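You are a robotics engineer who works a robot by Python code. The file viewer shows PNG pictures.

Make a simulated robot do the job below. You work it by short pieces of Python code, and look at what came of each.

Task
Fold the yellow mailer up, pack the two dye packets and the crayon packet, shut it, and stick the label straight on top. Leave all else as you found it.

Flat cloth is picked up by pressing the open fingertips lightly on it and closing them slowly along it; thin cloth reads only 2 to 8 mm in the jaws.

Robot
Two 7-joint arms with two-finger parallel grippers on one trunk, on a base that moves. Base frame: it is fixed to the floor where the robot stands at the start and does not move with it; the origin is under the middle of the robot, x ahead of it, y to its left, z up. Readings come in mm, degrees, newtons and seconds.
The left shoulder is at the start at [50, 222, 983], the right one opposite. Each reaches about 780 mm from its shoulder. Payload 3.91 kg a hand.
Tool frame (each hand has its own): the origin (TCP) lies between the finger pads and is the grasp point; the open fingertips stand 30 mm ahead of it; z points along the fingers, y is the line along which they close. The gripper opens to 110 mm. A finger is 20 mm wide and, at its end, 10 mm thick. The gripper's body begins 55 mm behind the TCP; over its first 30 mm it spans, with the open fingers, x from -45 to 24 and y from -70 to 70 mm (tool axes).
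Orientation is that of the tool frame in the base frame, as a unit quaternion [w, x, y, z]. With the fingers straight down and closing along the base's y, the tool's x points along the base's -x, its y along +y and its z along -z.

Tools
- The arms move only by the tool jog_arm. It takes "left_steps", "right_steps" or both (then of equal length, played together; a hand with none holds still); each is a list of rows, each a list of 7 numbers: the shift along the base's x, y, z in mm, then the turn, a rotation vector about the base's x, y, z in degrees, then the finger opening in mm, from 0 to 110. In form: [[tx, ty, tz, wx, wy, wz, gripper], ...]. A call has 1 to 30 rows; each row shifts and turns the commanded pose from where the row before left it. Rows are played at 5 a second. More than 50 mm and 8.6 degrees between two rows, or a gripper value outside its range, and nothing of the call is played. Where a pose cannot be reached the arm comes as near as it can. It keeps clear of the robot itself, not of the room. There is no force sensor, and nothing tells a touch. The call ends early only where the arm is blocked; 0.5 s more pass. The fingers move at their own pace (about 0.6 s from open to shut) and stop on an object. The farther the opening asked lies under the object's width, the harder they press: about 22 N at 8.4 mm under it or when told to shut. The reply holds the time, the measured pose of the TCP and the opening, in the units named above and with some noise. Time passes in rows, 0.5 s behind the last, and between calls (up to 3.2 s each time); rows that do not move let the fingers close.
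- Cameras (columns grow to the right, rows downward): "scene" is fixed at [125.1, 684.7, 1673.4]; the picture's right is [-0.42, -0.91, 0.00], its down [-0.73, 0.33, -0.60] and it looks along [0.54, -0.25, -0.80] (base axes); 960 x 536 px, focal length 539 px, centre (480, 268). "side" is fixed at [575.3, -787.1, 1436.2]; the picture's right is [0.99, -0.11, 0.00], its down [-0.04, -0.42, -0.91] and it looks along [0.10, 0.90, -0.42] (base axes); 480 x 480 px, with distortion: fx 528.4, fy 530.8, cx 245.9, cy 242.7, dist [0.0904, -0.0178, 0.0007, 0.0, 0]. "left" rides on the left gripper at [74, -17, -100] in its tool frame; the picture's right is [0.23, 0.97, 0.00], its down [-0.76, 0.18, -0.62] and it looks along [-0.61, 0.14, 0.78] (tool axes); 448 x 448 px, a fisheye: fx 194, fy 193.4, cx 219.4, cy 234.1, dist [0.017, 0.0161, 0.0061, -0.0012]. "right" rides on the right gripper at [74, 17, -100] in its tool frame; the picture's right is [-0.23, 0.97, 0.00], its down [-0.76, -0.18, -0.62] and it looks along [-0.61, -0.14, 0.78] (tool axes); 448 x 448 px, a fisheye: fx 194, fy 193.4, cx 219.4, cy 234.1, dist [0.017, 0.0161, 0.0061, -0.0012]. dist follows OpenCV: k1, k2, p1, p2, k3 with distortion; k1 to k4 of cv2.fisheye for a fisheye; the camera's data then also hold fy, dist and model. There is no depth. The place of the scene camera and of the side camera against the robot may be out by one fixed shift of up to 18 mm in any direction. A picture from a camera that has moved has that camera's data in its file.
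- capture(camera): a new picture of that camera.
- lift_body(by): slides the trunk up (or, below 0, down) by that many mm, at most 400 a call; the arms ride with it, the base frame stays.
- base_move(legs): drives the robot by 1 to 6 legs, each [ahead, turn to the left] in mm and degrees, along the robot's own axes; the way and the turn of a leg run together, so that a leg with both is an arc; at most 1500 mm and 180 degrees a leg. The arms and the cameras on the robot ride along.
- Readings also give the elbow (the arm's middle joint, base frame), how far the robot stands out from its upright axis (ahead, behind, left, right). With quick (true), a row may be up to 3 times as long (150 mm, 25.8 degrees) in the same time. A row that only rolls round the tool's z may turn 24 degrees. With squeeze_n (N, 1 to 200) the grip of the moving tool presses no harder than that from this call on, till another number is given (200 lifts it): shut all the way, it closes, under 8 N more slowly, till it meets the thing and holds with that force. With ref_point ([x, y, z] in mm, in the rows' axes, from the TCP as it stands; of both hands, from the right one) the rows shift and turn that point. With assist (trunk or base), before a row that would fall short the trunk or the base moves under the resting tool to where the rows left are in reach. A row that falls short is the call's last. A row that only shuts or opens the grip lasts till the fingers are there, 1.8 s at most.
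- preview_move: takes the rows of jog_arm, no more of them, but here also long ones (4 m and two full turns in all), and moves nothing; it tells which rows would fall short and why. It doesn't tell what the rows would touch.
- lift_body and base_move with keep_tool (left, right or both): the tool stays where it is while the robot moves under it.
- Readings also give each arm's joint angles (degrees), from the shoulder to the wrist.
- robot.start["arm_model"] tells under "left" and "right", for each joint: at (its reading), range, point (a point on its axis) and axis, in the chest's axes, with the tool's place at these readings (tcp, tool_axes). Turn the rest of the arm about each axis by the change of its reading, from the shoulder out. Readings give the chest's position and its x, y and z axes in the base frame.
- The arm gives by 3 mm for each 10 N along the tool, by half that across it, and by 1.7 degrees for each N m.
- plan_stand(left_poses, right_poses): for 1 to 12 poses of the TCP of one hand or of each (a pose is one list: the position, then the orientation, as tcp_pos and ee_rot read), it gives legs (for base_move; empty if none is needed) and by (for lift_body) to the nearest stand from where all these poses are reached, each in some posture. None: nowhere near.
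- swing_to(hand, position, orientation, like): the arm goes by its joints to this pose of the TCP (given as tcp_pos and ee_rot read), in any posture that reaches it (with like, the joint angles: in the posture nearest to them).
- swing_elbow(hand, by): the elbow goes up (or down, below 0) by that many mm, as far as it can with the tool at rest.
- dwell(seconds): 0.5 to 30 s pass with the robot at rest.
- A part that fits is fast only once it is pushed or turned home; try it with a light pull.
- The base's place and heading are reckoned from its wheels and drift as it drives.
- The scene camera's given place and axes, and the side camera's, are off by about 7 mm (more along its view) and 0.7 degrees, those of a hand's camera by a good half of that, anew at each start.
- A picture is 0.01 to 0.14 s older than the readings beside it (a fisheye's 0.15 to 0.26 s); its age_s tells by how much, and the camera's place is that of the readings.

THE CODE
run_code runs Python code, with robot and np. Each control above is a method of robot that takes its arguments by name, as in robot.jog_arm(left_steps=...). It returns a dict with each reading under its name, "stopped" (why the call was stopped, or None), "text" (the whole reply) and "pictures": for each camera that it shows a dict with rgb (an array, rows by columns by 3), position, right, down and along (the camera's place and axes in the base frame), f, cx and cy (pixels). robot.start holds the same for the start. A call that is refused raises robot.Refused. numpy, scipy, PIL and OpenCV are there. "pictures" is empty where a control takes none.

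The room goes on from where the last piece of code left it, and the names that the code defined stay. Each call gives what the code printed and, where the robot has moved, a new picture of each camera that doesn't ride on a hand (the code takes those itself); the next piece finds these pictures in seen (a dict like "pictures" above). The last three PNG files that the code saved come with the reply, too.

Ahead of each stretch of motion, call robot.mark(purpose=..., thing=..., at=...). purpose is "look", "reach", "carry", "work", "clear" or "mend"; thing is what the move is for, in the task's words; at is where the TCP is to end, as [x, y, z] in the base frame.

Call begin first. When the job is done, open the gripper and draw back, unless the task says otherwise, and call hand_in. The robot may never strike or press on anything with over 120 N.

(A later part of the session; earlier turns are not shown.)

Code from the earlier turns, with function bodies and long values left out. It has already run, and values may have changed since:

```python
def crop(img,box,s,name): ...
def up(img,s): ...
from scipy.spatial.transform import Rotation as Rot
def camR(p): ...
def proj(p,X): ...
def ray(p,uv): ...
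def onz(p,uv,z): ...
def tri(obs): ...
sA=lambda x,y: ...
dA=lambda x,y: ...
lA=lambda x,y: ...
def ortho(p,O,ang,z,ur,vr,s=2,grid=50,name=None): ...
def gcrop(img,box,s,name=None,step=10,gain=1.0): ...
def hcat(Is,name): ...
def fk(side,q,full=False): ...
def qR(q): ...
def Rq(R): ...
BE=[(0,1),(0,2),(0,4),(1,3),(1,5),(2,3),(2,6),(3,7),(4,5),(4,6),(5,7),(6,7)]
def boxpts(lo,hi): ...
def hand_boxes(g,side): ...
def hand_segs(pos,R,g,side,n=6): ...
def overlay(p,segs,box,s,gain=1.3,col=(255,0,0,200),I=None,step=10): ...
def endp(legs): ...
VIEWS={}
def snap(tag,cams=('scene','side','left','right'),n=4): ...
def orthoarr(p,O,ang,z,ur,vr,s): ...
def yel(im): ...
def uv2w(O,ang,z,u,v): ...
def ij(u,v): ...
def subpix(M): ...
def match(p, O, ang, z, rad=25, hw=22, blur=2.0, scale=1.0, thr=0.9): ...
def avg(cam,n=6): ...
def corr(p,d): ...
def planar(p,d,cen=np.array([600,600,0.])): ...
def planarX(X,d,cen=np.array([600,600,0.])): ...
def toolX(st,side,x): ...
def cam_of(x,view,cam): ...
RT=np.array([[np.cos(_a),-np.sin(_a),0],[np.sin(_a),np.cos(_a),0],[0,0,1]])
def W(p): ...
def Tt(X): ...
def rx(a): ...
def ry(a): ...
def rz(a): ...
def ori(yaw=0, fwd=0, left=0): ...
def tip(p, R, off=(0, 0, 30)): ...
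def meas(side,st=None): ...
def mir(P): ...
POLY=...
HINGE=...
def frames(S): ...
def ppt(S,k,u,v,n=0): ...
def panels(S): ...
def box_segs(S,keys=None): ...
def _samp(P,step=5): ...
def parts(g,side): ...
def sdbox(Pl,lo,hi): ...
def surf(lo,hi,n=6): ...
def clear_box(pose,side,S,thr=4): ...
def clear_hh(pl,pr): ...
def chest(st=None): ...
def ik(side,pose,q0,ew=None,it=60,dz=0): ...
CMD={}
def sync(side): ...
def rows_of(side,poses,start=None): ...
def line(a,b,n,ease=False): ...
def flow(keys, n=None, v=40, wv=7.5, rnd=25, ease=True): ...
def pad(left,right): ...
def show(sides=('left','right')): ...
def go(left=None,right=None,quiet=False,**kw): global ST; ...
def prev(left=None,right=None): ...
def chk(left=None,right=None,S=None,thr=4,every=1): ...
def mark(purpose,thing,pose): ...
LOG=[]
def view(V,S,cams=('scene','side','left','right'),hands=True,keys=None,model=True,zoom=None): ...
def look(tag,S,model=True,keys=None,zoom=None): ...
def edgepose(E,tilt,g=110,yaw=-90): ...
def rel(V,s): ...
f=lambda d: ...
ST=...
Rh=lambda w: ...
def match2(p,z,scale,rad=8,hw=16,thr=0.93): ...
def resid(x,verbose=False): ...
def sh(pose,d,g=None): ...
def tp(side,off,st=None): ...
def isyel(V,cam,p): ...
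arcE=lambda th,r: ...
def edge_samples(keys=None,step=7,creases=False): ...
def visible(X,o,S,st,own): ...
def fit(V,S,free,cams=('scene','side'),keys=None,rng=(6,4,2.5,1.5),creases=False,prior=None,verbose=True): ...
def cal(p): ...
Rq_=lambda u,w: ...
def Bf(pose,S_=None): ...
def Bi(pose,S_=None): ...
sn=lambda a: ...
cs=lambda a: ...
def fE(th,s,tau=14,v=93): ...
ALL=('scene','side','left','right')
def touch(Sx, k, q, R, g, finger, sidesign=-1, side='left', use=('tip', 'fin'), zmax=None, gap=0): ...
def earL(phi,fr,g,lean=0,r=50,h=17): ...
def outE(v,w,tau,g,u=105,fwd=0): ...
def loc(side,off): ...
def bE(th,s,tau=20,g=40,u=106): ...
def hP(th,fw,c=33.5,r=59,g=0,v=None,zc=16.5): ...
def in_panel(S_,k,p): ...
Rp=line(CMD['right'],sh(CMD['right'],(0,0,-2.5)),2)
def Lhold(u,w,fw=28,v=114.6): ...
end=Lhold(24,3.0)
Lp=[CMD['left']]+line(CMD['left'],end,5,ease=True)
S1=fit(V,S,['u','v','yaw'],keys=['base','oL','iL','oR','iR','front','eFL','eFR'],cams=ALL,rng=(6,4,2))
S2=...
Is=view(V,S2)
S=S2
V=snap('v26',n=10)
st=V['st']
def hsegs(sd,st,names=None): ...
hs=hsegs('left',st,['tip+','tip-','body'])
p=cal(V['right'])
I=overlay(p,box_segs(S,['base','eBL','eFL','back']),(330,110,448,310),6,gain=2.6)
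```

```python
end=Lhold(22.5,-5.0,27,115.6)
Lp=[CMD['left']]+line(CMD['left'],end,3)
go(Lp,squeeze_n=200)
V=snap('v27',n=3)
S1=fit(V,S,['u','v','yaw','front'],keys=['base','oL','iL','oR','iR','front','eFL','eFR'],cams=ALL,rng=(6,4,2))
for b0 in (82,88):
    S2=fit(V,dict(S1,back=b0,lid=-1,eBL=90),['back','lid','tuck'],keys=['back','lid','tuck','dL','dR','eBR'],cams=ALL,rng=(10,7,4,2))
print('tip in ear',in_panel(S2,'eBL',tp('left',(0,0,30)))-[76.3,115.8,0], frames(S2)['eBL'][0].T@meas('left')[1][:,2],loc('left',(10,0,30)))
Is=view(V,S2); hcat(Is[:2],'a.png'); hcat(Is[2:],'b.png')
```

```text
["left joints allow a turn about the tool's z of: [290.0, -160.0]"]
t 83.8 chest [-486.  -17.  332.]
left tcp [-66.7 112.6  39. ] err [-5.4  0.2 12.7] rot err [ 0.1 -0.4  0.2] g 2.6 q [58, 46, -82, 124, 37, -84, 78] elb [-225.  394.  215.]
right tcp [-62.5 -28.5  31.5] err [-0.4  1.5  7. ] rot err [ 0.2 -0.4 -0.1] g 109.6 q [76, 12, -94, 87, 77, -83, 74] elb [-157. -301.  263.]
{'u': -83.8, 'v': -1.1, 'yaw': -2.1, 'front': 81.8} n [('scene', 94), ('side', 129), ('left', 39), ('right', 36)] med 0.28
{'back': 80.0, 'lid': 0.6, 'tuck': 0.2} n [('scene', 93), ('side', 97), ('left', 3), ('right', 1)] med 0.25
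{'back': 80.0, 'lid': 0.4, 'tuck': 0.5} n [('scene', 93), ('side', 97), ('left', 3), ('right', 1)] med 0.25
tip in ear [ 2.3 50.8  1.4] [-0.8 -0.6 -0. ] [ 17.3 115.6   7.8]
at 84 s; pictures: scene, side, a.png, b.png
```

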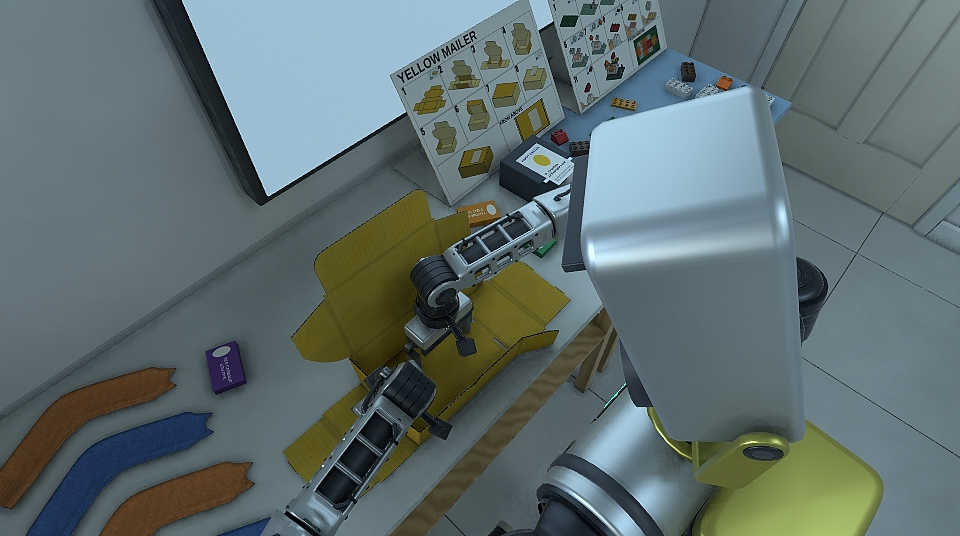

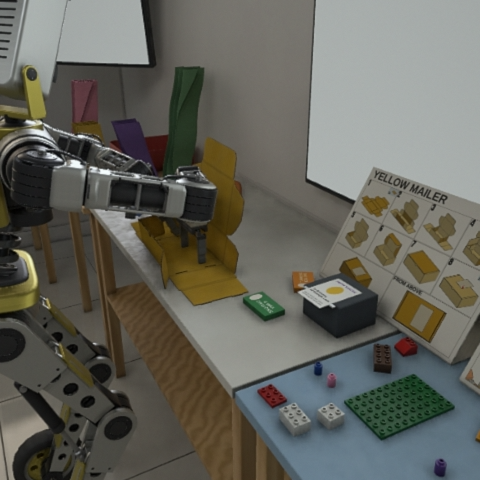

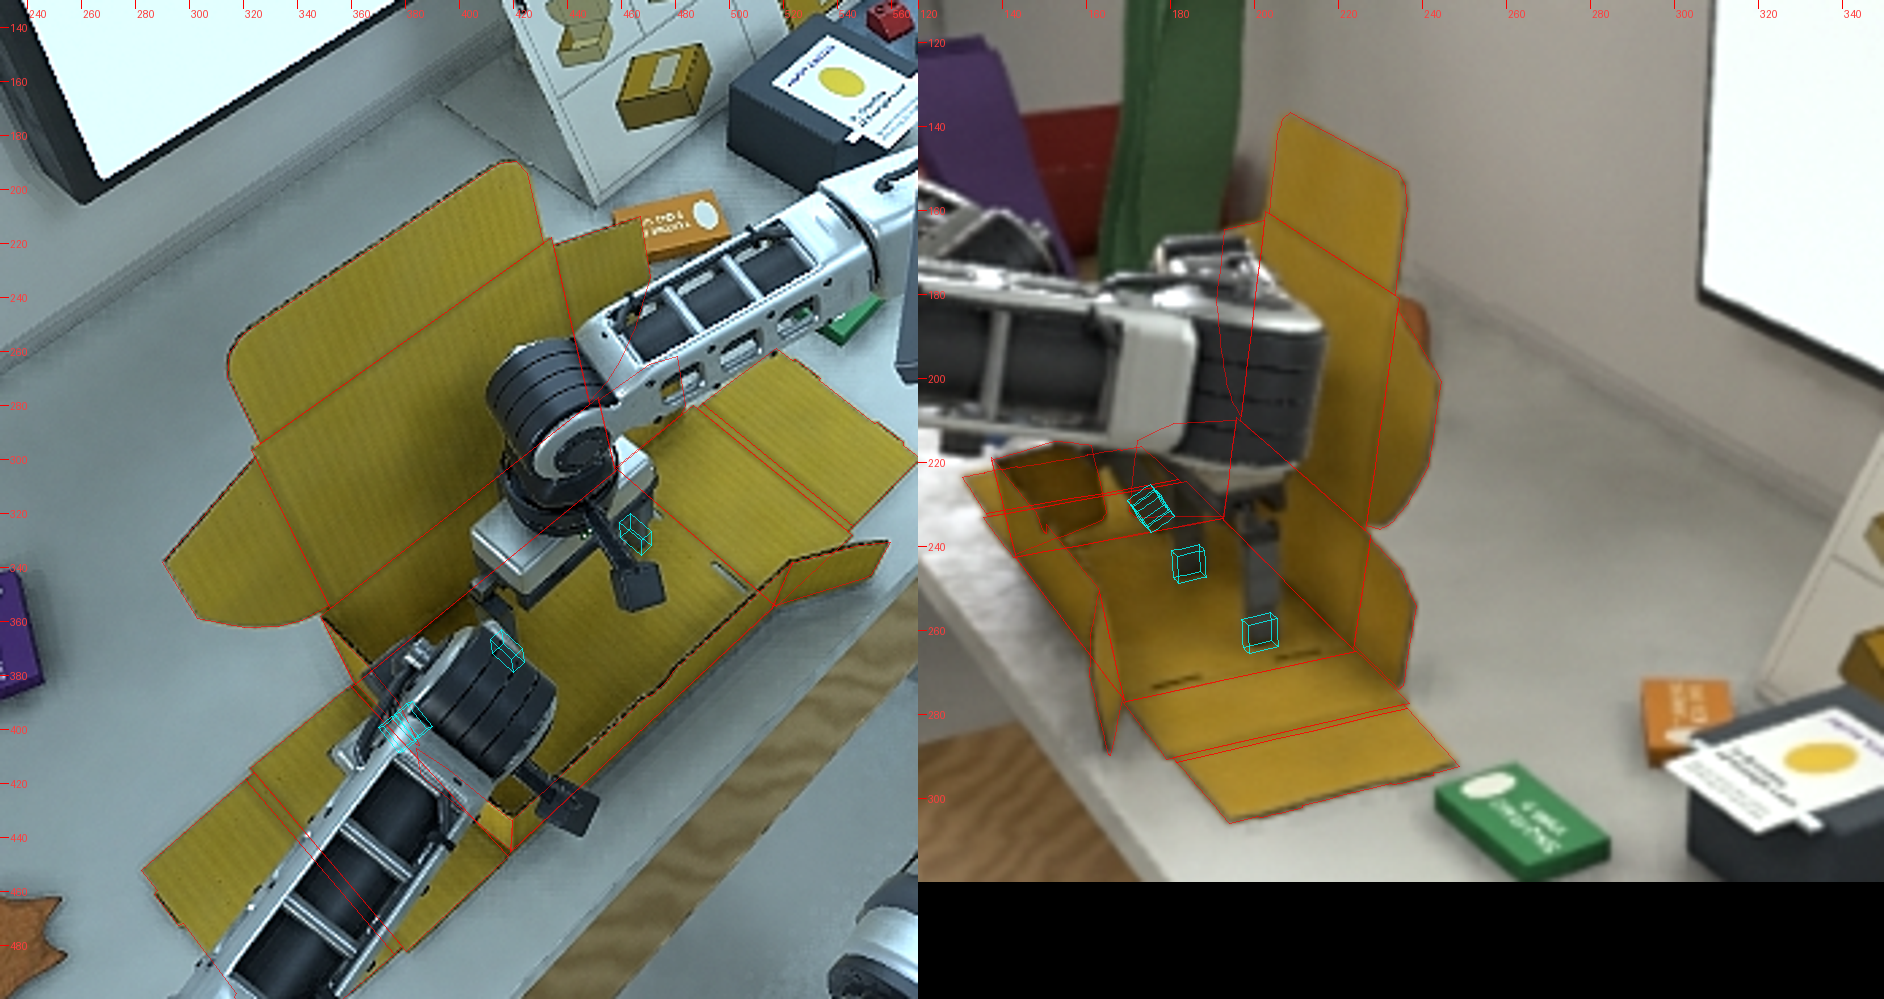

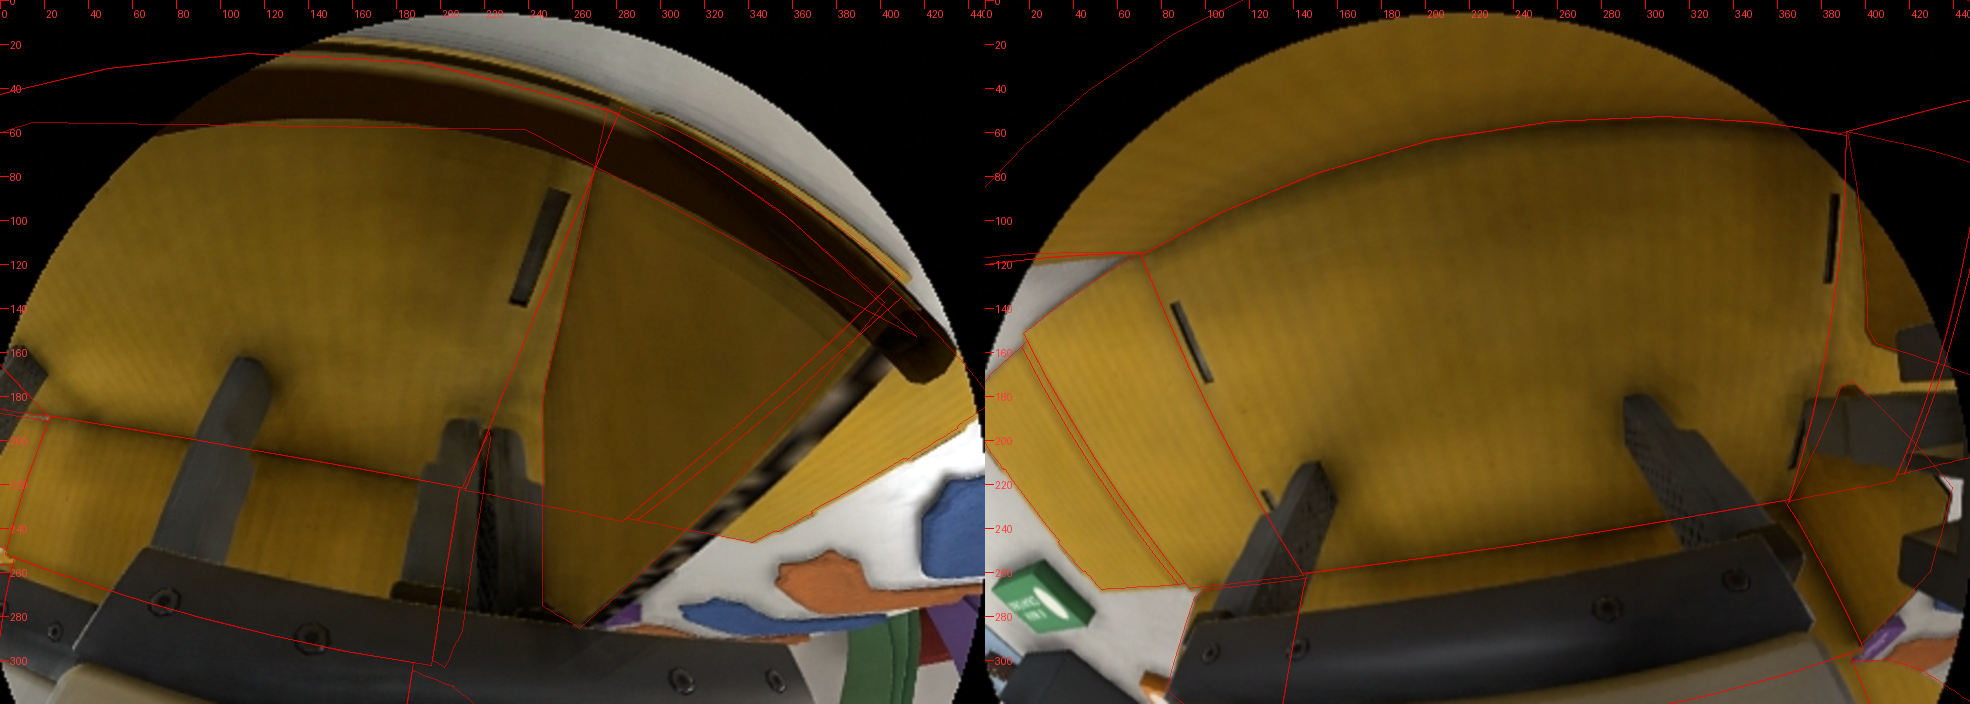

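```python
S=S2
mark('mend','yellow mailer back wall',Lhold(18.5,3,19,115.6))
Lp=[Lhold(20,-1.5,25,115.6),Lhold(19,-1.5,22.5,115.6),Lhold(18.5,-2.5,20,115.6),Lhold(18.5,-3.5,19,115.6)]
go(Lp)
V=snap('v28',n=3)
S1=fit(V,S,['u','v','yaw','front'],keys=['base','oL','iL','oR','iR','front','eFL','eFR'],cams=ALL,rng=(6,4,2))
for b0 in (82,88):
    S2=fit(V,dict(S1,back=b0,lid=-1,eBL=90),['back','lid','tuck'],keys=['back','lid','tuck','dL','dR','eBR'],cams=ALL,rng=(10,7,4,2))
print('tip in ear',in_panel(S2,'eBL',tp('left',(0,0,30)))-[76.3,115.8,0], frames(S2)['eBL'][0].T@meas('left')[1][:,2],loc('left',(10,0,30)))
print(clear_box(meas('left'),'left',S2,thr=6))
Is=view(V,S2); hcat(Is[:2],'a.png'); hcat(Is[2:],'b.png')
```

```text
["left joints allow a turn about the tool's z of: [280.0, -160.0]"]
t 84.9 chest [-485.  -16.  333.]
left tcp [-65.4 113.9  37.5] err [-4.1  0.2  9.4] rot err [-0.3 -1.7 -0.2] g 2.6 q [59, 45, -80, 120, 46, -84, 74] elb [-216.  388.  220.]
right tcp [-62.3 -28.5  31.5] err [-0.3  1.5  7. ] rot err [-0.  -0.2 -0.2] g 109.6 q [76, 12, -94, 88, 77, -83, 74] elb [-157. -301.  263.]
{'u': -83.8, 'v': -2.7, 'yaw': -2.1, 'front': 79.0} n [('scene', 97), ('side', 130), ('left', 50), ('right', 36)] med 0.47
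{'back': 80.7, 'lid': -0.9, 'tuck': 0.8} n [('scene', 93), ('side', 97), ('left', 3), ('right', 1)] med 0.26
{'back': 80.7, 'lid': -0.9, 'tuck': 1.0} n [('scene', 93), ('side', 96), ('left', 3), ('right', 1)] med 0.28
tip in ear [-0.3 52.3 -1.3] [-0.9 -0.5  0. ] [ 15.3 115.5   5.9]
{'tip+/base': 3.9, 'tip-/base': 4.1, 'tip+/eBL': 1.9, 'tip-/eBL': -0.9, 'fin+/eBL': 2.0, 'fin-/eBL': -1.0, 'fin+/eFL': 4.5, 'body/eFL': 2.7, 'tip+/oL': 3.9, 'tip-/oL': 4.6, 'tip+/table': 5.9, 'tip-/table': 5.9}
at 85 s; pictures: scene, side, a.png, b.png
```

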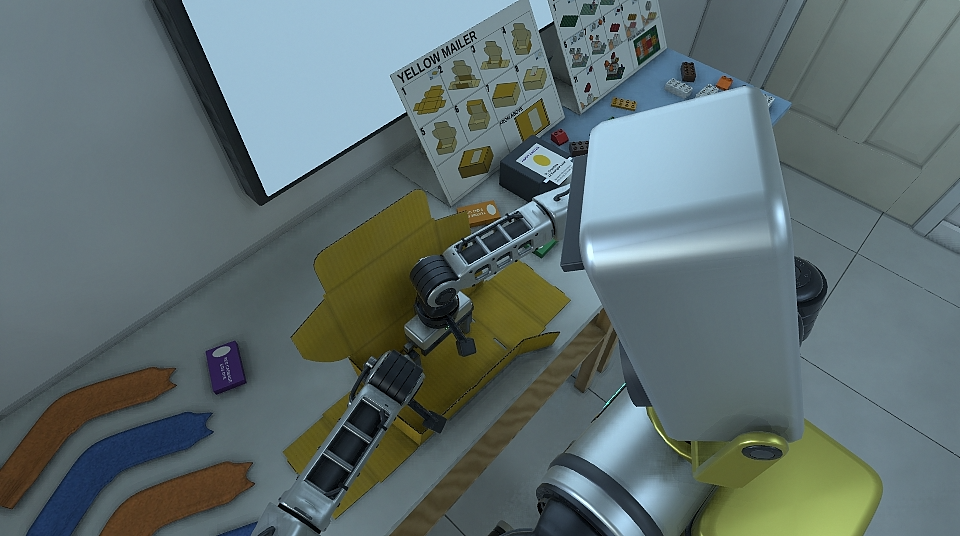

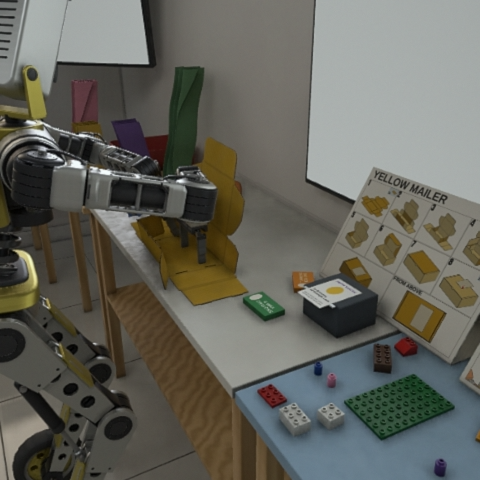

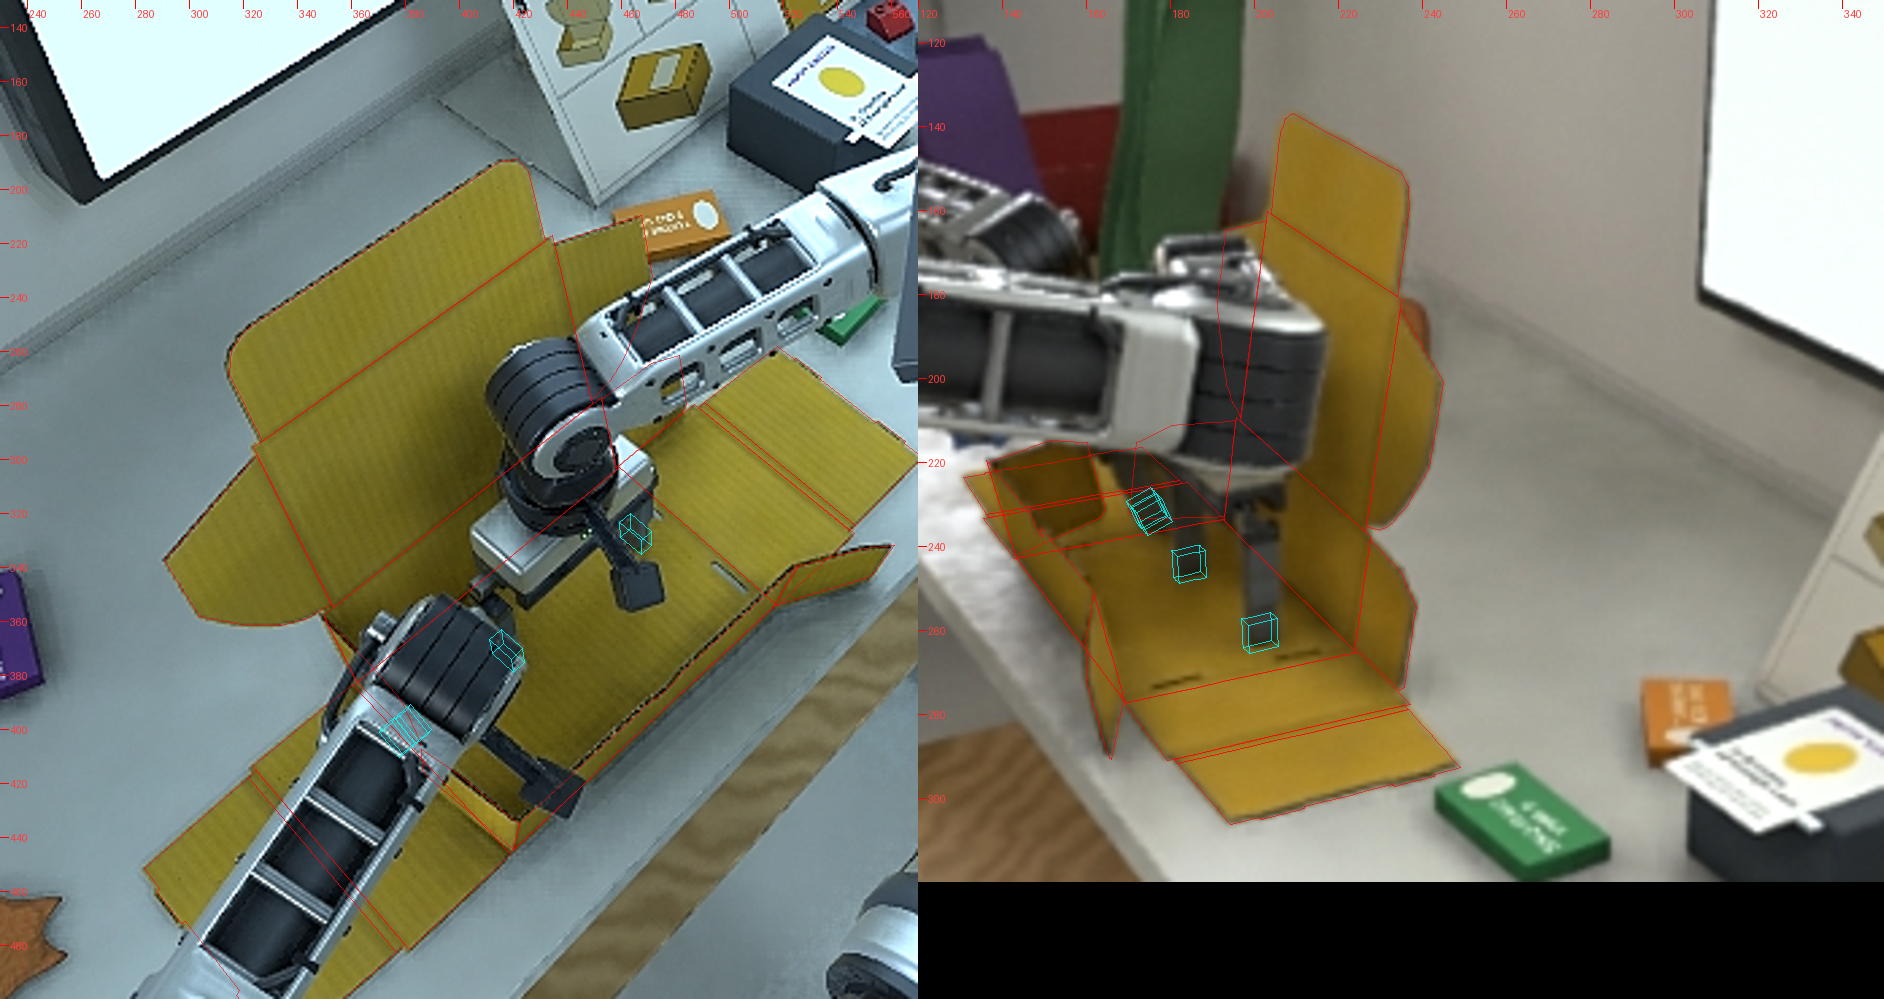

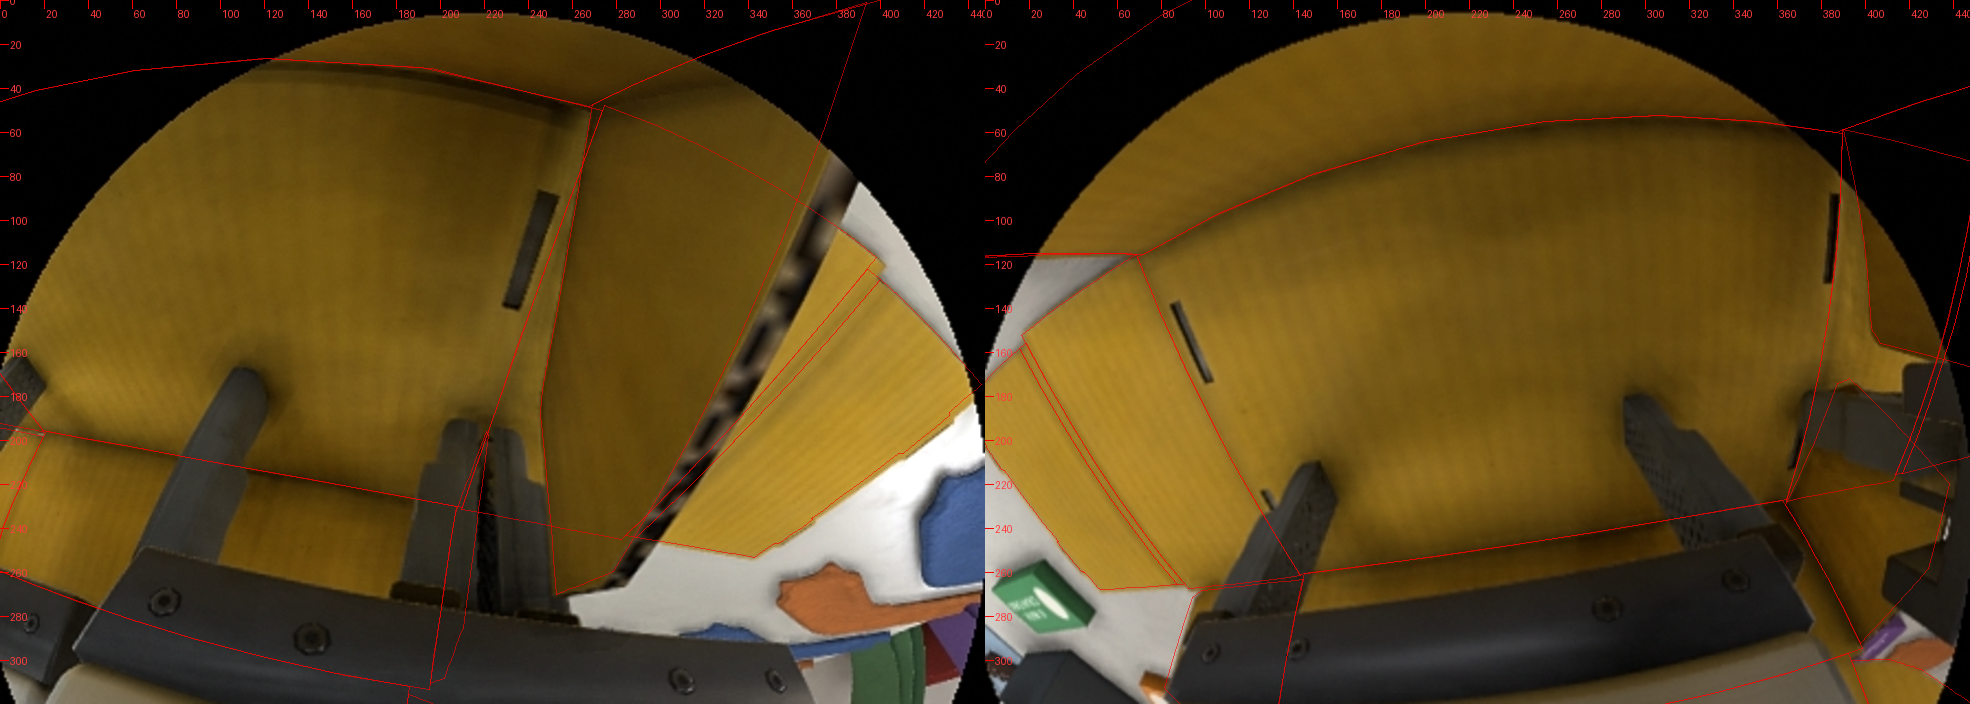

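```python
S=dict(S2)
print(S)
show()
import inspect
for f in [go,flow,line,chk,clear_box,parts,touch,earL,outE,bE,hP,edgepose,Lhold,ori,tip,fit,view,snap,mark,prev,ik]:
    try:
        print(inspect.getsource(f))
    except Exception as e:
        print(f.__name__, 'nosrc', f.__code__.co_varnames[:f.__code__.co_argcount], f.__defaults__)
```

```text
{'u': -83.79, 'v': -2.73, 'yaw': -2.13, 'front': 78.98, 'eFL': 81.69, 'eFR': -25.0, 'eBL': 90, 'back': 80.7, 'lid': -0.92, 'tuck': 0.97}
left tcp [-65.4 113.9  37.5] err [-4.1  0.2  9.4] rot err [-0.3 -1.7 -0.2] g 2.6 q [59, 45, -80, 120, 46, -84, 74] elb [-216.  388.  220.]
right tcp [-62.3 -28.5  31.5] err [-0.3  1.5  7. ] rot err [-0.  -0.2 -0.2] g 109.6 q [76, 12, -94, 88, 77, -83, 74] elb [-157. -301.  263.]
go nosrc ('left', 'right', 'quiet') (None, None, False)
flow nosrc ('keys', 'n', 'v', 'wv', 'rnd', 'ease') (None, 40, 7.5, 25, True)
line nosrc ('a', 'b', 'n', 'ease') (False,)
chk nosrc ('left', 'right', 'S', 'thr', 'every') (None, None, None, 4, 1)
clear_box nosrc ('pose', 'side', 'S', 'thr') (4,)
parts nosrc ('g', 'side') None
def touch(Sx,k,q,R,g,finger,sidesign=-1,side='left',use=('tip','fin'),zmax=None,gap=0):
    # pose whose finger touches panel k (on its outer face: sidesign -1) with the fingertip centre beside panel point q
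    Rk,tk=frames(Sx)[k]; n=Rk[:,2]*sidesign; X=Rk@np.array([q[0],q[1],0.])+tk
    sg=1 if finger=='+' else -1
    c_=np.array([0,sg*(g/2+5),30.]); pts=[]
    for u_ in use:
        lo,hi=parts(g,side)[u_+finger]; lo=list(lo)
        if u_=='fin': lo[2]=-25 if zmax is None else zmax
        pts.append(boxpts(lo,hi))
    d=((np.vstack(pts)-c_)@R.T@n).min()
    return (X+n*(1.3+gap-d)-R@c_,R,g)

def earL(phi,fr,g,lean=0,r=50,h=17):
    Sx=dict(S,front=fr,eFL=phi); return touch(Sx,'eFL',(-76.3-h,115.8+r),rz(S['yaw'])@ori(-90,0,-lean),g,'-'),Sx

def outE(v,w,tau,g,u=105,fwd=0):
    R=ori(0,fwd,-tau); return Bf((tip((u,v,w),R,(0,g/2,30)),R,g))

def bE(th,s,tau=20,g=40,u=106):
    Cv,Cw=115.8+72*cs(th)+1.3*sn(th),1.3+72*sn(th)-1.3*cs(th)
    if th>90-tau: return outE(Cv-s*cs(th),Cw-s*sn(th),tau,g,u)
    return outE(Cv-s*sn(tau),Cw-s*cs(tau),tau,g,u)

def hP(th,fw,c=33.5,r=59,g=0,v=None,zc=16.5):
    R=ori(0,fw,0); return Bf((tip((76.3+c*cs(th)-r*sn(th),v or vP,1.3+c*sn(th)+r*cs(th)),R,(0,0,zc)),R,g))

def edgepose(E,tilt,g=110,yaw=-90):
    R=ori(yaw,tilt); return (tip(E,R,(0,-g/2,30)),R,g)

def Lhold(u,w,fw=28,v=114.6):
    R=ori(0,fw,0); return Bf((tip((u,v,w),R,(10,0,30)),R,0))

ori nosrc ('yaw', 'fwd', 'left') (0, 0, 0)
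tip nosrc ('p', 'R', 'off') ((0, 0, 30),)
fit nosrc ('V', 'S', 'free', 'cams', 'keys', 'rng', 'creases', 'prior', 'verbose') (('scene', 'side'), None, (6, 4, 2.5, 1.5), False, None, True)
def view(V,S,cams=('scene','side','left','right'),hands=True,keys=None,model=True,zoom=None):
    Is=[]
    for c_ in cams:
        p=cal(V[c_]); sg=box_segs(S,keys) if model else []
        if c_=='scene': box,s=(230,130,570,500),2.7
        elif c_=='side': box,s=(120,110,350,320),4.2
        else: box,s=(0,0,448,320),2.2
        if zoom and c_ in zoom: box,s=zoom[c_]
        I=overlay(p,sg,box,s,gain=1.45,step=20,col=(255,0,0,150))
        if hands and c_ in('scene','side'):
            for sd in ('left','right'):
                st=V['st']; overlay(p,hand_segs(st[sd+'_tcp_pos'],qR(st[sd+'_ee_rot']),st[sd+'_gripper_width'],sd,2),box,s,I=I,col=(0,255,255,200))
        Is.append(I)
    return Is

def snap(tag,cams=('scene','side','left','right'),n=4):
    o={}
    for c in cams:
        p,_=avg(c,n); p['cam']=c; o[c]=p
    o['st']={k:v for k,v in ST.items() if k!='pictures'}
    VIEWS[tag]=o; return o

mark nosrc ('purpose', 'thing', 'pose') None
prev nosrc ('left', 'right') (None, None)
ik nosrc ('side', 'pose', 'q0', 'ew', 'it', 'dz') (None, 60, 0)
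at 85 s; pictures: none, as the robot has not moved
```

```python
V=snap('c2a')
Is=view(V,S)
print([I.size for I in Is])
Is[0].save('a.png'); Is[1].save('b.png'); hcat(Is[2:],'c.png')
print(ST['left_tcp_pos'],ST['right_tcp_pos'])
for k in POLY: print(k,np.round(POLY[k],1).tolist(), HINGE.get(k))
print(parts(40,'right'))
```

```text
[(918, 999), (966, 882), (985, 704), (985, 704)]
[496.9, 676.1, 837.5] [554.7, 545.9, 831.5]
base [[-76.3, -118.5], [76.3, -118.5], [76.3, 118.5], [-76.3, 118.5]] None
front [[-76.3, -115.8], [-76.3, 115.8], [-154.3, 115.8], [-154.3, 11.0], [-146.0, 6.0], [-144.0, 0.0], [-146.0, -6.0], [-154.3, -11.0], [-154.3, -115.8]] ('base', (-76.3, 0), (0, 1, 0))
back [[76.3, -115.8], [154.3, -115.8], [154.3, 115.8], [76.3, 115.8]] ('base', (76.3, 0), (0, -1, 0))
lid [[154.3, -108.0], [304.3, -108.0], [304.3, 108.0], [154.3, 108.0]] ('back', (154.3, 0), (0, -1, 0))
tuck [[304.3, -102.0], [358.0, -102.0], [370.0, -96.0], [376.0, -85.0], [376.0, 85.0], [370.0, 96.0], [358.0, 102.0], [304.3, 102.0]] ('lid', (304.3, 0), (0, -1, 0))
eBL [[79.5, 115.8], [152.0, 115.8], [149.0, 163.0], [136.5, 188.0], [84.0, 188.0], [79.5, 183.0]] ('back', (0, 115.8), (1, 0, 0))
eFL [[-79.5, 115.8], [-152.0, 115.8], [-149.0, 163.0], [-136.5, 188.0], [-84.0, 188.0], [-79.5, 183.0]] ('front', (0, 115.8), (1, 0, 0))
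oL [[-77.5, 118.5], [77.5, 118.5], [77.5, 196.5], [-77.5, 196.5]] ('base', (0, 118.5), (1, 0, 0))
bL [[-73.5, 196.5], [73.5, 196.5], [73.5, 202.5], [-73.5, 202.5]] ('oL', (0, 196.5), (1, 0, 0))
iL [[-73.5, 202.5], [73.5, 202.5], [70.5, 279.3], [54.0, 279.3], [53.0, 281.5], [28.0, 281.5], [27.0, 279.3], [-27.0, 279.3], [-28.0, 281.5], [-53.0, 281.5], [-54.0, 279.3], [-70.5, 279.3]] ('bL', (0, 202.5), (1, 0, 0))
dL [[157.5, 108.0], [298.0, 108.0], [274.0, 176.5], [221.0, 176.5], [190.0, 157.0], [171.0, 140.0], [162.0, 126.0]] ('lid', (0, 108), (1, 0, 0))
eBR [[79.5, -115.8], [152.0, -115.8], [149.0, -163.0], [136.5, -188.0], [84.0, -188.0], [79.5, -183.0]] ('back', (0, -115.8), (-1, 0, 0))
eFR [[-79.5, -115.8], [-152.0, -115.8], [-149.0, -163.0], [-136.5, -188.0], [-84.0, -188.0], [-79.5, -183.0]] ('front', (0, -115.8), (-1, 0, 0))
oR [[-77.5, -118.5], [77.5, -118.5], [77.5, -196.5], [-77.5, -196.5]] ('base', (0, -118.5), (-1, 0, 0))
bR [[-73.5, -196.5], [73.5, -196.5], [73.5, -202.5], [-73.5, -202.5]] ('oR', (0, -196.5), (-1, 0, 0))
iR [[-73.5, -202.5], [73.5, -202.5], [70.5, -279.3], [54.0, -279.3], [53.0, -281.5], [28.0, -281.5], [27.0, -279.3], [-27.0, -279.3], [-28.0, -281.5], [-53.0, -281.5], [-54.0, -279.3], [-70.5, -279.3]] ('bR', (0, -202.5), (-1, 0, 0))
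dR [[157.5, -108.0], [298.0, -108.0], [274.0, -176.5], [221.0, -176.5], [190.0, -157.0], [171.0, -140.0], [162.0, -126.0]] ('lid', (0, -108), (-1, 0, 0))
{'tip+': ((-10, 20.0, 10), (10, 30.0, 30)), 'tip-': ((-10, -30.0, 10), (10, -20.0, 30)), 'fin+': ((-11.5, 20.0, -55), (11.5, 36.0, 10)), 'fin-': ((-11.5, -36.0, -55), (11.5, -20.0, 10)), 'body': ((-24, -58, -102), (24, 58, -55)), 'side': ((-45, -30, -106), (-24, 30, -58)), 'flange': ((-38, -38, -150), (38, 38, -102)), 'wrist': ((-45, -45, -232), (45, 45, -150)), 'cam': ((30, 1, -130), (102, 37, -88))}
at 85 s; pictures: a.png, b.png, c.png
```

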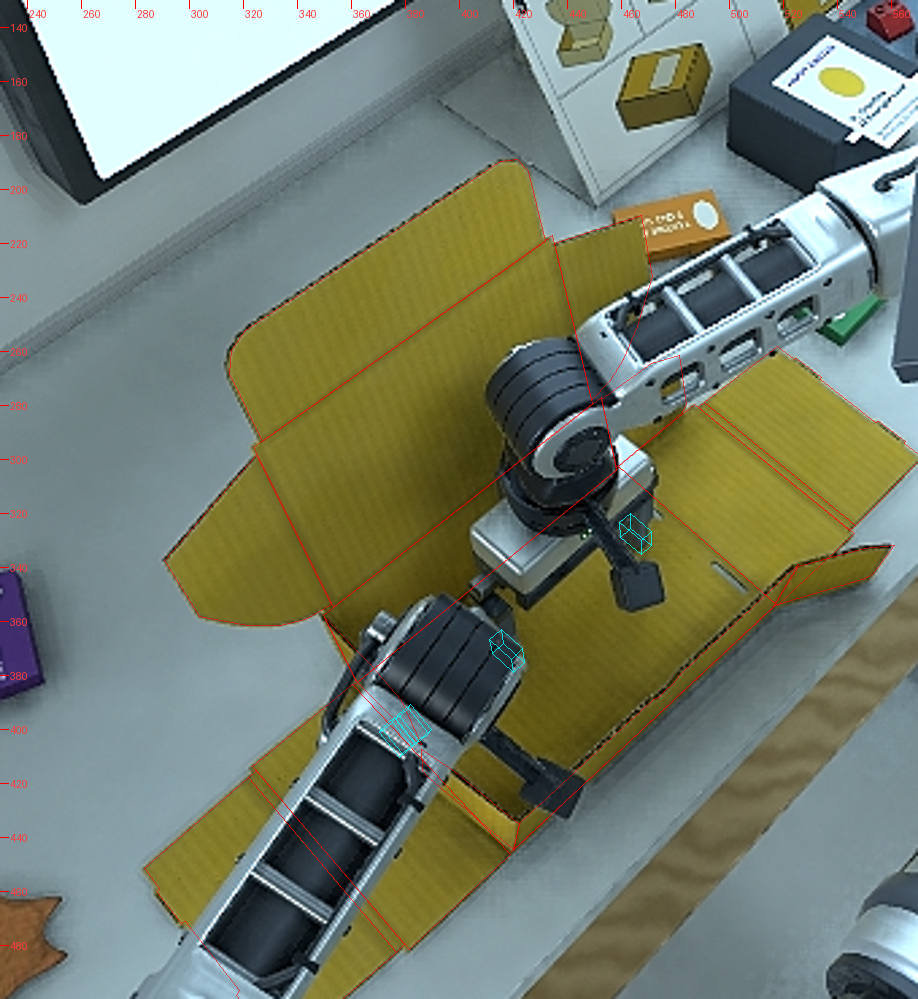

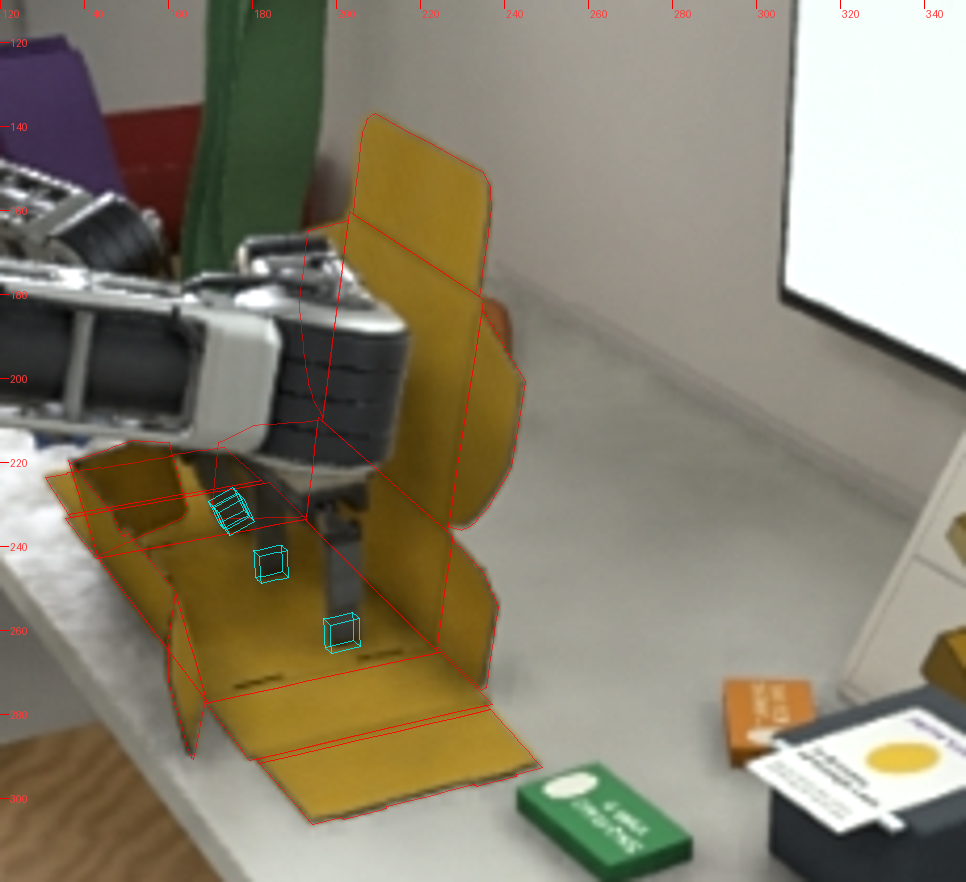

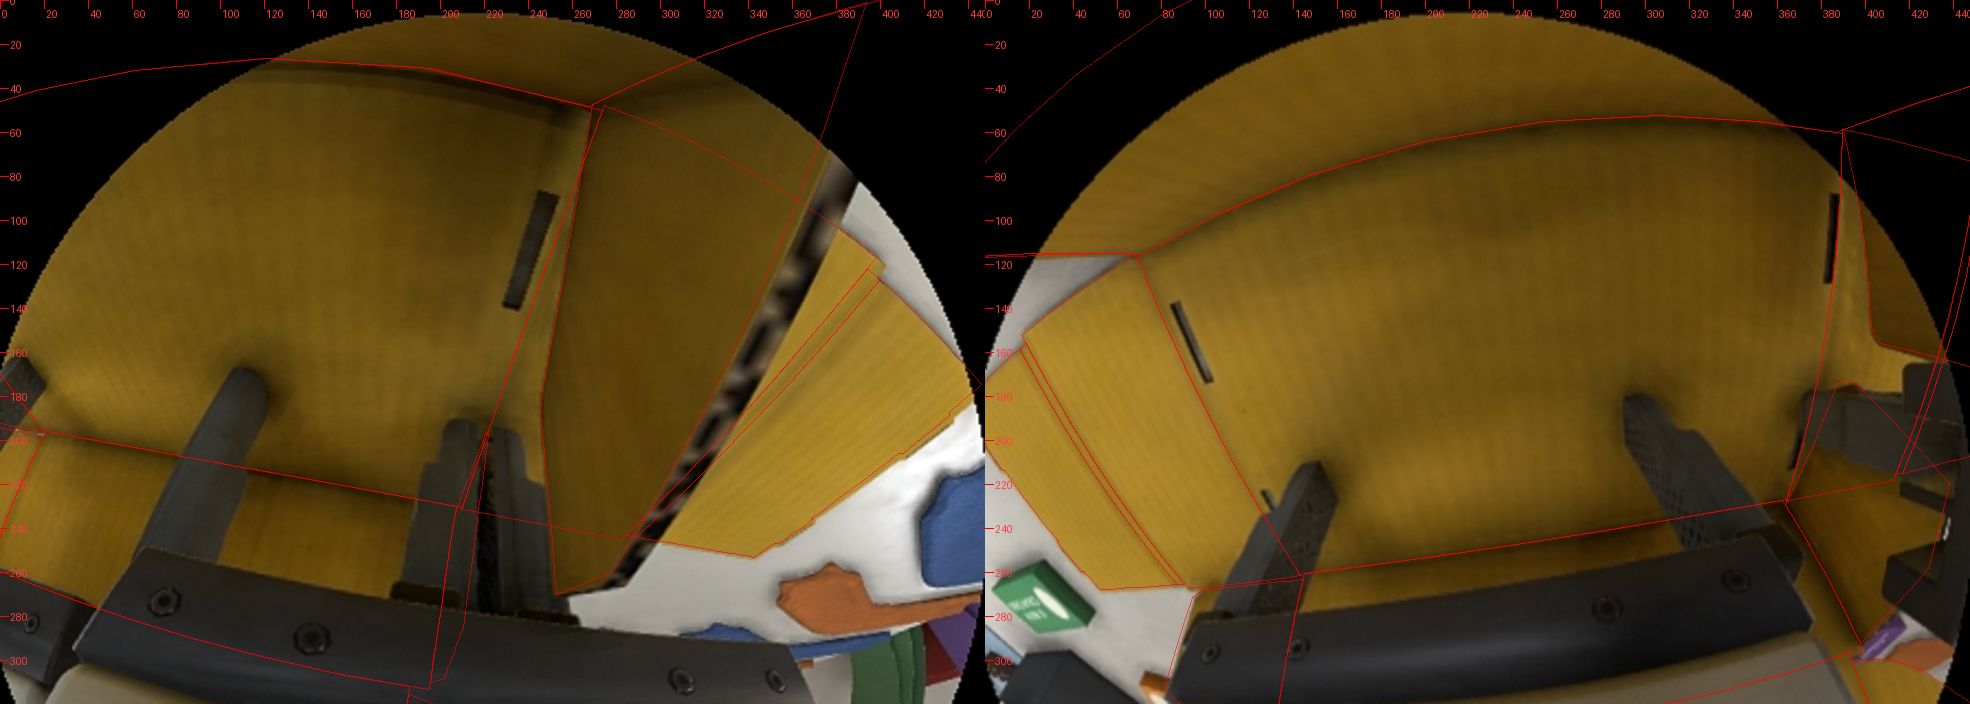

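```python
print(type(LOG),len(LOG))
print(LOG[-1] if len(str(LOG[-1]))<1500 else str(LOG[-1])[:1500])
for k in ['v21','v22','v23','v24','v25','v26','v27','v28','c2a']:
    st=VIEWS[k]['st']; p=Tt(np.array(st['left_tcp_pos'])); R=RT.T@qR(st['left_ee_rot'])
    pl,Rl_,_=Bi((p,R,0))
    print(k,st.get('t'),np.round(pl,1),'tip',np.round(pl+Rl_@np.array([0,0,30]),1),'fw',round(np.degrees(np.arctan2(Rl_[0,2],-Rl_[2,2])),1),'g',st['left_gripper_width'])
```

```text
<class 'list'> 28
(84.9, {'left': (array([-61.3, 113.8,  28.1]), array([[-0.9,  0. ,  0.3],
       [ 0. ,  1. , -0. ],
       [-0.3,  0. , -0.9]]), 0), 'right': (array([-62. , -30. ,  24.5]), array([[-1.,  0.,  0.],
       [ 0.,  1.,  0.],
       [ 0.,  0., -1.]]), np.float64(110.0))}, {'left': (array([-65.4, 113.9,  37.5]), array([[-0.9,  0. ,  0.4],
       [ 0. ,  1. , -0. ],
       [-0.4, -0. , -0.9]]), 2.6), 'right': (array([-62.3, -28.5,  31.5]), array([[-1.,  0.,  0.],
       [ 0.,  1., -0.],
       [-0., -0., -1.]]), 109.6)})
v21 69.0 [121.  193.8  62. ] tip [120.8 183.6  33.8] fw -0.6 g 39.8
v22 72.0 [113.3  57.   54.5] tip [112.9  46.9  26.3] fw -0.8 g 39.9
v23 75.0 [126.8 114.4  76.5] tip [119.2 114.7  47.5] fw -14.8 g 25.6
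v24 79.2 [ 70.6 114.9  87.1] tip [ 72.5 115.   57.2] fw 3.7 g 3.2
v25 81.4 [ 10.3 116.4  55.5] tip [ 22.5 116.5  28.1] fw 24.1 g 2.7
v26 82.8 [ 12.  116.2  41.6] tip [ 26.1 116.5  15.1] fw 27.9 g 3.0
v27 83.8 [ 12.8 115.9  39. ] tip [ 26.6 116.   12.4] fw 27.4 g 2.6
v28 84.9 [ 14.  117.3  37.5] tip [ 24.6 117.1   9.4] fw 20.7 g 2.6
c2a 84.9 [ 14.  117.3  37.5] tip [ 24.6 117.1   9.4] fw 20.7 g 2.6
at 85 s; pictures: none, as the robot has not moved
```

```python
for t,c,m in LOG[-9:]:
    pc=Bi(c['left']); pm=Bi(m['left'])
    d=pm[0]-pc[0]; rv=np.degrees(Rot.from_matrix(pm[1]@pc[1].T).as_rotvec())
    print(t,'cmd',np.round(pc[0],1),'meas',np.round(pm[0],1),'err',np.round(d,1),'rot',np.round(rv,1),'g',c['left'][2],m['left'][2])
for k in ['v24','v25','v26','v27','v28']:
    try:
        o=fit(VIEWS[k],dict(S,back={'v24':55,'v25':78}.get(k,80)),['back','lid'],cams=('scene','side'),keys=['back','lid','tuck','dL','dR','eBR'],rng=(12,8,5,2.5,1.5),verbose=False)
        print(k,o if not isinstance(o,tuple) else o[0])
    except Exception as e: print(k,e)
```

```text
69.0 cmd [119.3 192.7  61. ] meas [121.  193.8  62. ] err [1.7 1.  1. ] rot [ 0.1 -0.1  0.3] g 40.0 39.8
72.0 cmd [114.9  55.2  53.6] meas [113.3  57.   54.5] err [-1.6  1.9  0.9] rot [ 0.2 -0.1  0.1] g 40 39.9
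75.0 cmd [125.6 113.3  76.3] meas [126.8 114.4  76.5] err [1.2 1.  0.2] rot [ 0.  -0.2  0.1] g 26.0 25.6
77.3 cmd [125.4 111.2  76.2] meas [126.8 111.7  75.7] err [ 1.4  0.6 -0.5] rot [-0.1 -0.2  0.1] g 0 2.7
79.2 cmd [ 67.7 113.8  82.9] meas [ 70.6 114.9  87.1] err [2.9 1.1 4.2] rot [ 0.3 -0.8  0.5] g 0 3.2
81.4 cmd [  9.6 114.8  53.1] meas [ 10.3 116.4  55.5] err [0.7 1.7 2.4] rot [-0.2 -1.1  0.1] g 0 2.7
82.8 cmd [ 14.8 114.4  34.2] meas [ 12.  116.2  41.6] err [-2.7  1.8  7.4] rot [ 0.1  0.1 -0. ] g 0.0 3.0
83.8 cmd [ 18.2 116.   26.3] meas [ 12.8 115.9  39. ] err [-5.4 -0.1 12.7] rot [ 0.1 -0.4  0.2] g 0.0 2.6
84.9 cmd [ 18.2 117.2  28.1] meas [ 14.  117.3  37.5] err [-4.1  0.   9.4] rot [-0.2 -1.7 -0.2] g 0 2.6
v24 {'u': -83.79, 'v': -2.73, 'yaw': -2.13, 'front': 78.98, 'eFL': 81.69, 'eFR': -25.0, 'eBL': 90, 'back': 27.5, 'lid': 29.51, 'tuck': 0.97}
v25 {'u': -83.79, 'v': -2.73, 'yaw': -2.13, 'front': 78.98, 'eFL': 81.69, 'eFR': -25.0, 'eBL': 90, 'back': 73.85, 'lid': -1.54, 'tuck': 0.97}
v26 {'u': -83.79, 'v': -2.73, 'yaw': -2.13, 'front': 78.98, 'eFL': 81.69, 'eFR': -25.0, 'eBL': 90, 'back': 80.1, 'lid': -1.42, 'tuck': 0.97}
v27 {'u': -83.79, 'v': -2.73, 'yaw': -2.13, 'front': 78.98, 'eFL': 81.69, 'eFR': -25.0, 'eBL': 90, 'back': 81.14, 'lid': -1.27, 'tuck': 0.97}
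v28 {'u': -83.79, 'v': -2.73, 'yaw': -2.13, 'front': 78.98, 'eFL': 81.69, 'eFR': -25.0, 'eBL': 90, 'back': 80.79, 'lid': -1.03, 'tuck': 0.97}
at 85 s; pictures: none, as the robot has not moved
```

```python
for t,c,m in LOG[:-9]:
    o=[]
    for sd in('left','right'):
        p,R,g=m[sd]; pc=c[sd][0]
        pts=np.vstack([boxpts(*parts(g,sd)[k]) for k in('tip+','tip-')])@R.T+p
        o.append((sd[0],np.round(pts[pts[:,2].argmin()],1).tolist(),np.round(p-pc,1).tolist()))
    print(t,o)
V=snap('c2b',n=8)
a=gcrop(V['right']['rgb'],(340,120,448,260),8,'a.png',2.0)
b=gcrop(V['left']['rgb'],(160,150,320,300),6,'b.png',2.2)
c=gcrop(V['side']['rgb'],(135,200,205,265),13,'c.png',2.0)
```

```text
21.2 [('l', [-171.8, 100.2, 9.5], [-0.8, 0.2, -2.0]), ('r', [1.3, -93.2, 6.9], [1.3, 1.6, 9.6])]
22.0 [('l', [-170.9, 98.4, 3.9], [-0.9, 0.8, 1.2]), ('r', [2.4, -95.7, 6.9], [1.4, 1.6, 5.6])]
24.8 [('l', [-149.2, 97.0, 38.3], [1.4, -0.6, -1.0]), ('r', [2.4, -96.0, 2.5], [1.4, 1.2, 4.9])]
26.2 [('l', [-170.3, 88.0, -0.4], [-0.2, 0.1, 0.8]), ('r', [2.5, -96.0, 2.4], [1.4, 1.2, 8.4])]
27.3 [('l', [-163.5, 90.5, 0.6], [-3.7, 2.4, 1.1]), ('r', [2.4, -96.2, 2.5], [1.5, 1.0, 8.4])]
28.2 [('l', [-161.6, 70.1, 6.1], [-1.8, 1.3, -1.2]), ('r', [2.6, -96.3, 2.5], [1.7, 0.8, 8.4])]
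30.4 [('l', [-135.6, 88.3, 51.2], [-0.5, -0.1, -0.5]), ('r', [2.1, -96.3, 2.3], [1.2, 0.8, 8.2])]
32.8 [('l', [-249.9, 96.0, 9.9], [0.9, -1.8, 0.9]), ('r', [-77.4, -95.7, 2.1], [3.7, 0.1, 4.1])]
36.4 [('l', [-247.5, 90.8, 9.3], [0.1, 0.6, -0.1]), ('r', [-69.2, 36.0, 3.4], [2.5, 1.2, 6.5])]
40.5 [('l', [-138.4, 105.6, 45.9], [-1.1, -0.9, 0.8]), ('r', [-69.5, 35.7, 3.2], [2.1, 1.0, 6.4])]
41.9 [('l', [-186.1, 110.6, 43.7], [0.2, -0.2, 0.9]), ('r', [-69.5, 35.8, 3.3], [2.1, 1.0, 6.4])]
42.9 [('l', [-216.5, 90.9, 25.7], [-0.2, -1.0, -1.5]), ('r', [-69.5, 35.8, 3.3], [2.1, 1.0, 6.4])]
45.7 [('l', [-110.6, 105.4, 26.1], [-4.3, -0.1, 7.3]), ('r', [-70.1, 35.5, 3.6], [1.3, 0.5, 6.8])]
48.0 [('l', [-177.5, 109.3, 46.7], [-0.8, 0.2, -0.7]), ('r', [-70.4, 35.4, 3.7], [1.4, 0.5, 6.8])]
52.2 [('l', [-130.9, 86.3, 22.2], [-1.3, -0.9, 0.7]), ('r', [-70.4, 35.5, 3.7], [1.4, 0.5, 6.8])]
54.3 [('l', [-73.0, 173.2, 31.7], [-0.1, 0.4, 0.7]), ('r', [-70.4, 35.5, 3.7], [1.4, 0.5, 6.8])]
57.1 [('l', [54.6, 194.1, -0.3], [1.1, 0.2, 0.6]), ('r', [-70.4, 35.5, 3.7], [1.3, 0.5, 6.8])]
62.4 [('l', [53.1, 187.6, -0.3], [1.0, 3.9, -0.5]), ('r', [-70.5, 35.4, 3.7], [1.3, 0.4, 6.8])]
66.8 [('l', [30.3, 152.8, 61.0], [0.8, 3.4, 2.6]), ('r', [-70.9, 35.0, 3.7], [0.8, 0.2, 6.8])]
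Traceback (most recent call last):
  File "code56", line 9, in <module>
    a=gcrop(V['right']['rgb'],(340,120,448,260),8,'a.png',2.0)
  File "code6", line 7, in gcrop
    for x in range(int(np.ceil(box[0]/step)*step),box[2],step):
             ~~~~~^^^^^^^^^^^^^^^^^^^^^^^^^^^^^^^^^^^^^^^^^^^^
TypeError: 'float' object cannot be interpreted as an integer
at 85 s; pictures: none, as the robot has not moved
```

```python
from PIL import Image
def zc(img,box,s,gain=1.0,gam=1.0):
    a=np.asarray(img,float)[box[1]:box[3],box[0]:box[2]]
    a=np.clip(255*(np.clip(a*gain/255,0,1))**gam,0,255).astype(np.uint8)
    return Image.fromarray(a).resize((int(a.shape[1]*s),int(a.shape[0]*s)),Image.BICUBIC)
zc(V['right']['rgb'],(330,60,448,310),5,1.6,0.75).save('a.png')
zc(V['left']['rgb'],(150,140,330,320),6,1.6,0.7).save('b.png')
zc(V['side']['rgb'],(135,150,255,270),9,1.4,0.8).save('c.png')
```

```text
at 85 s; pictures: a.png, b.png, c.png
```

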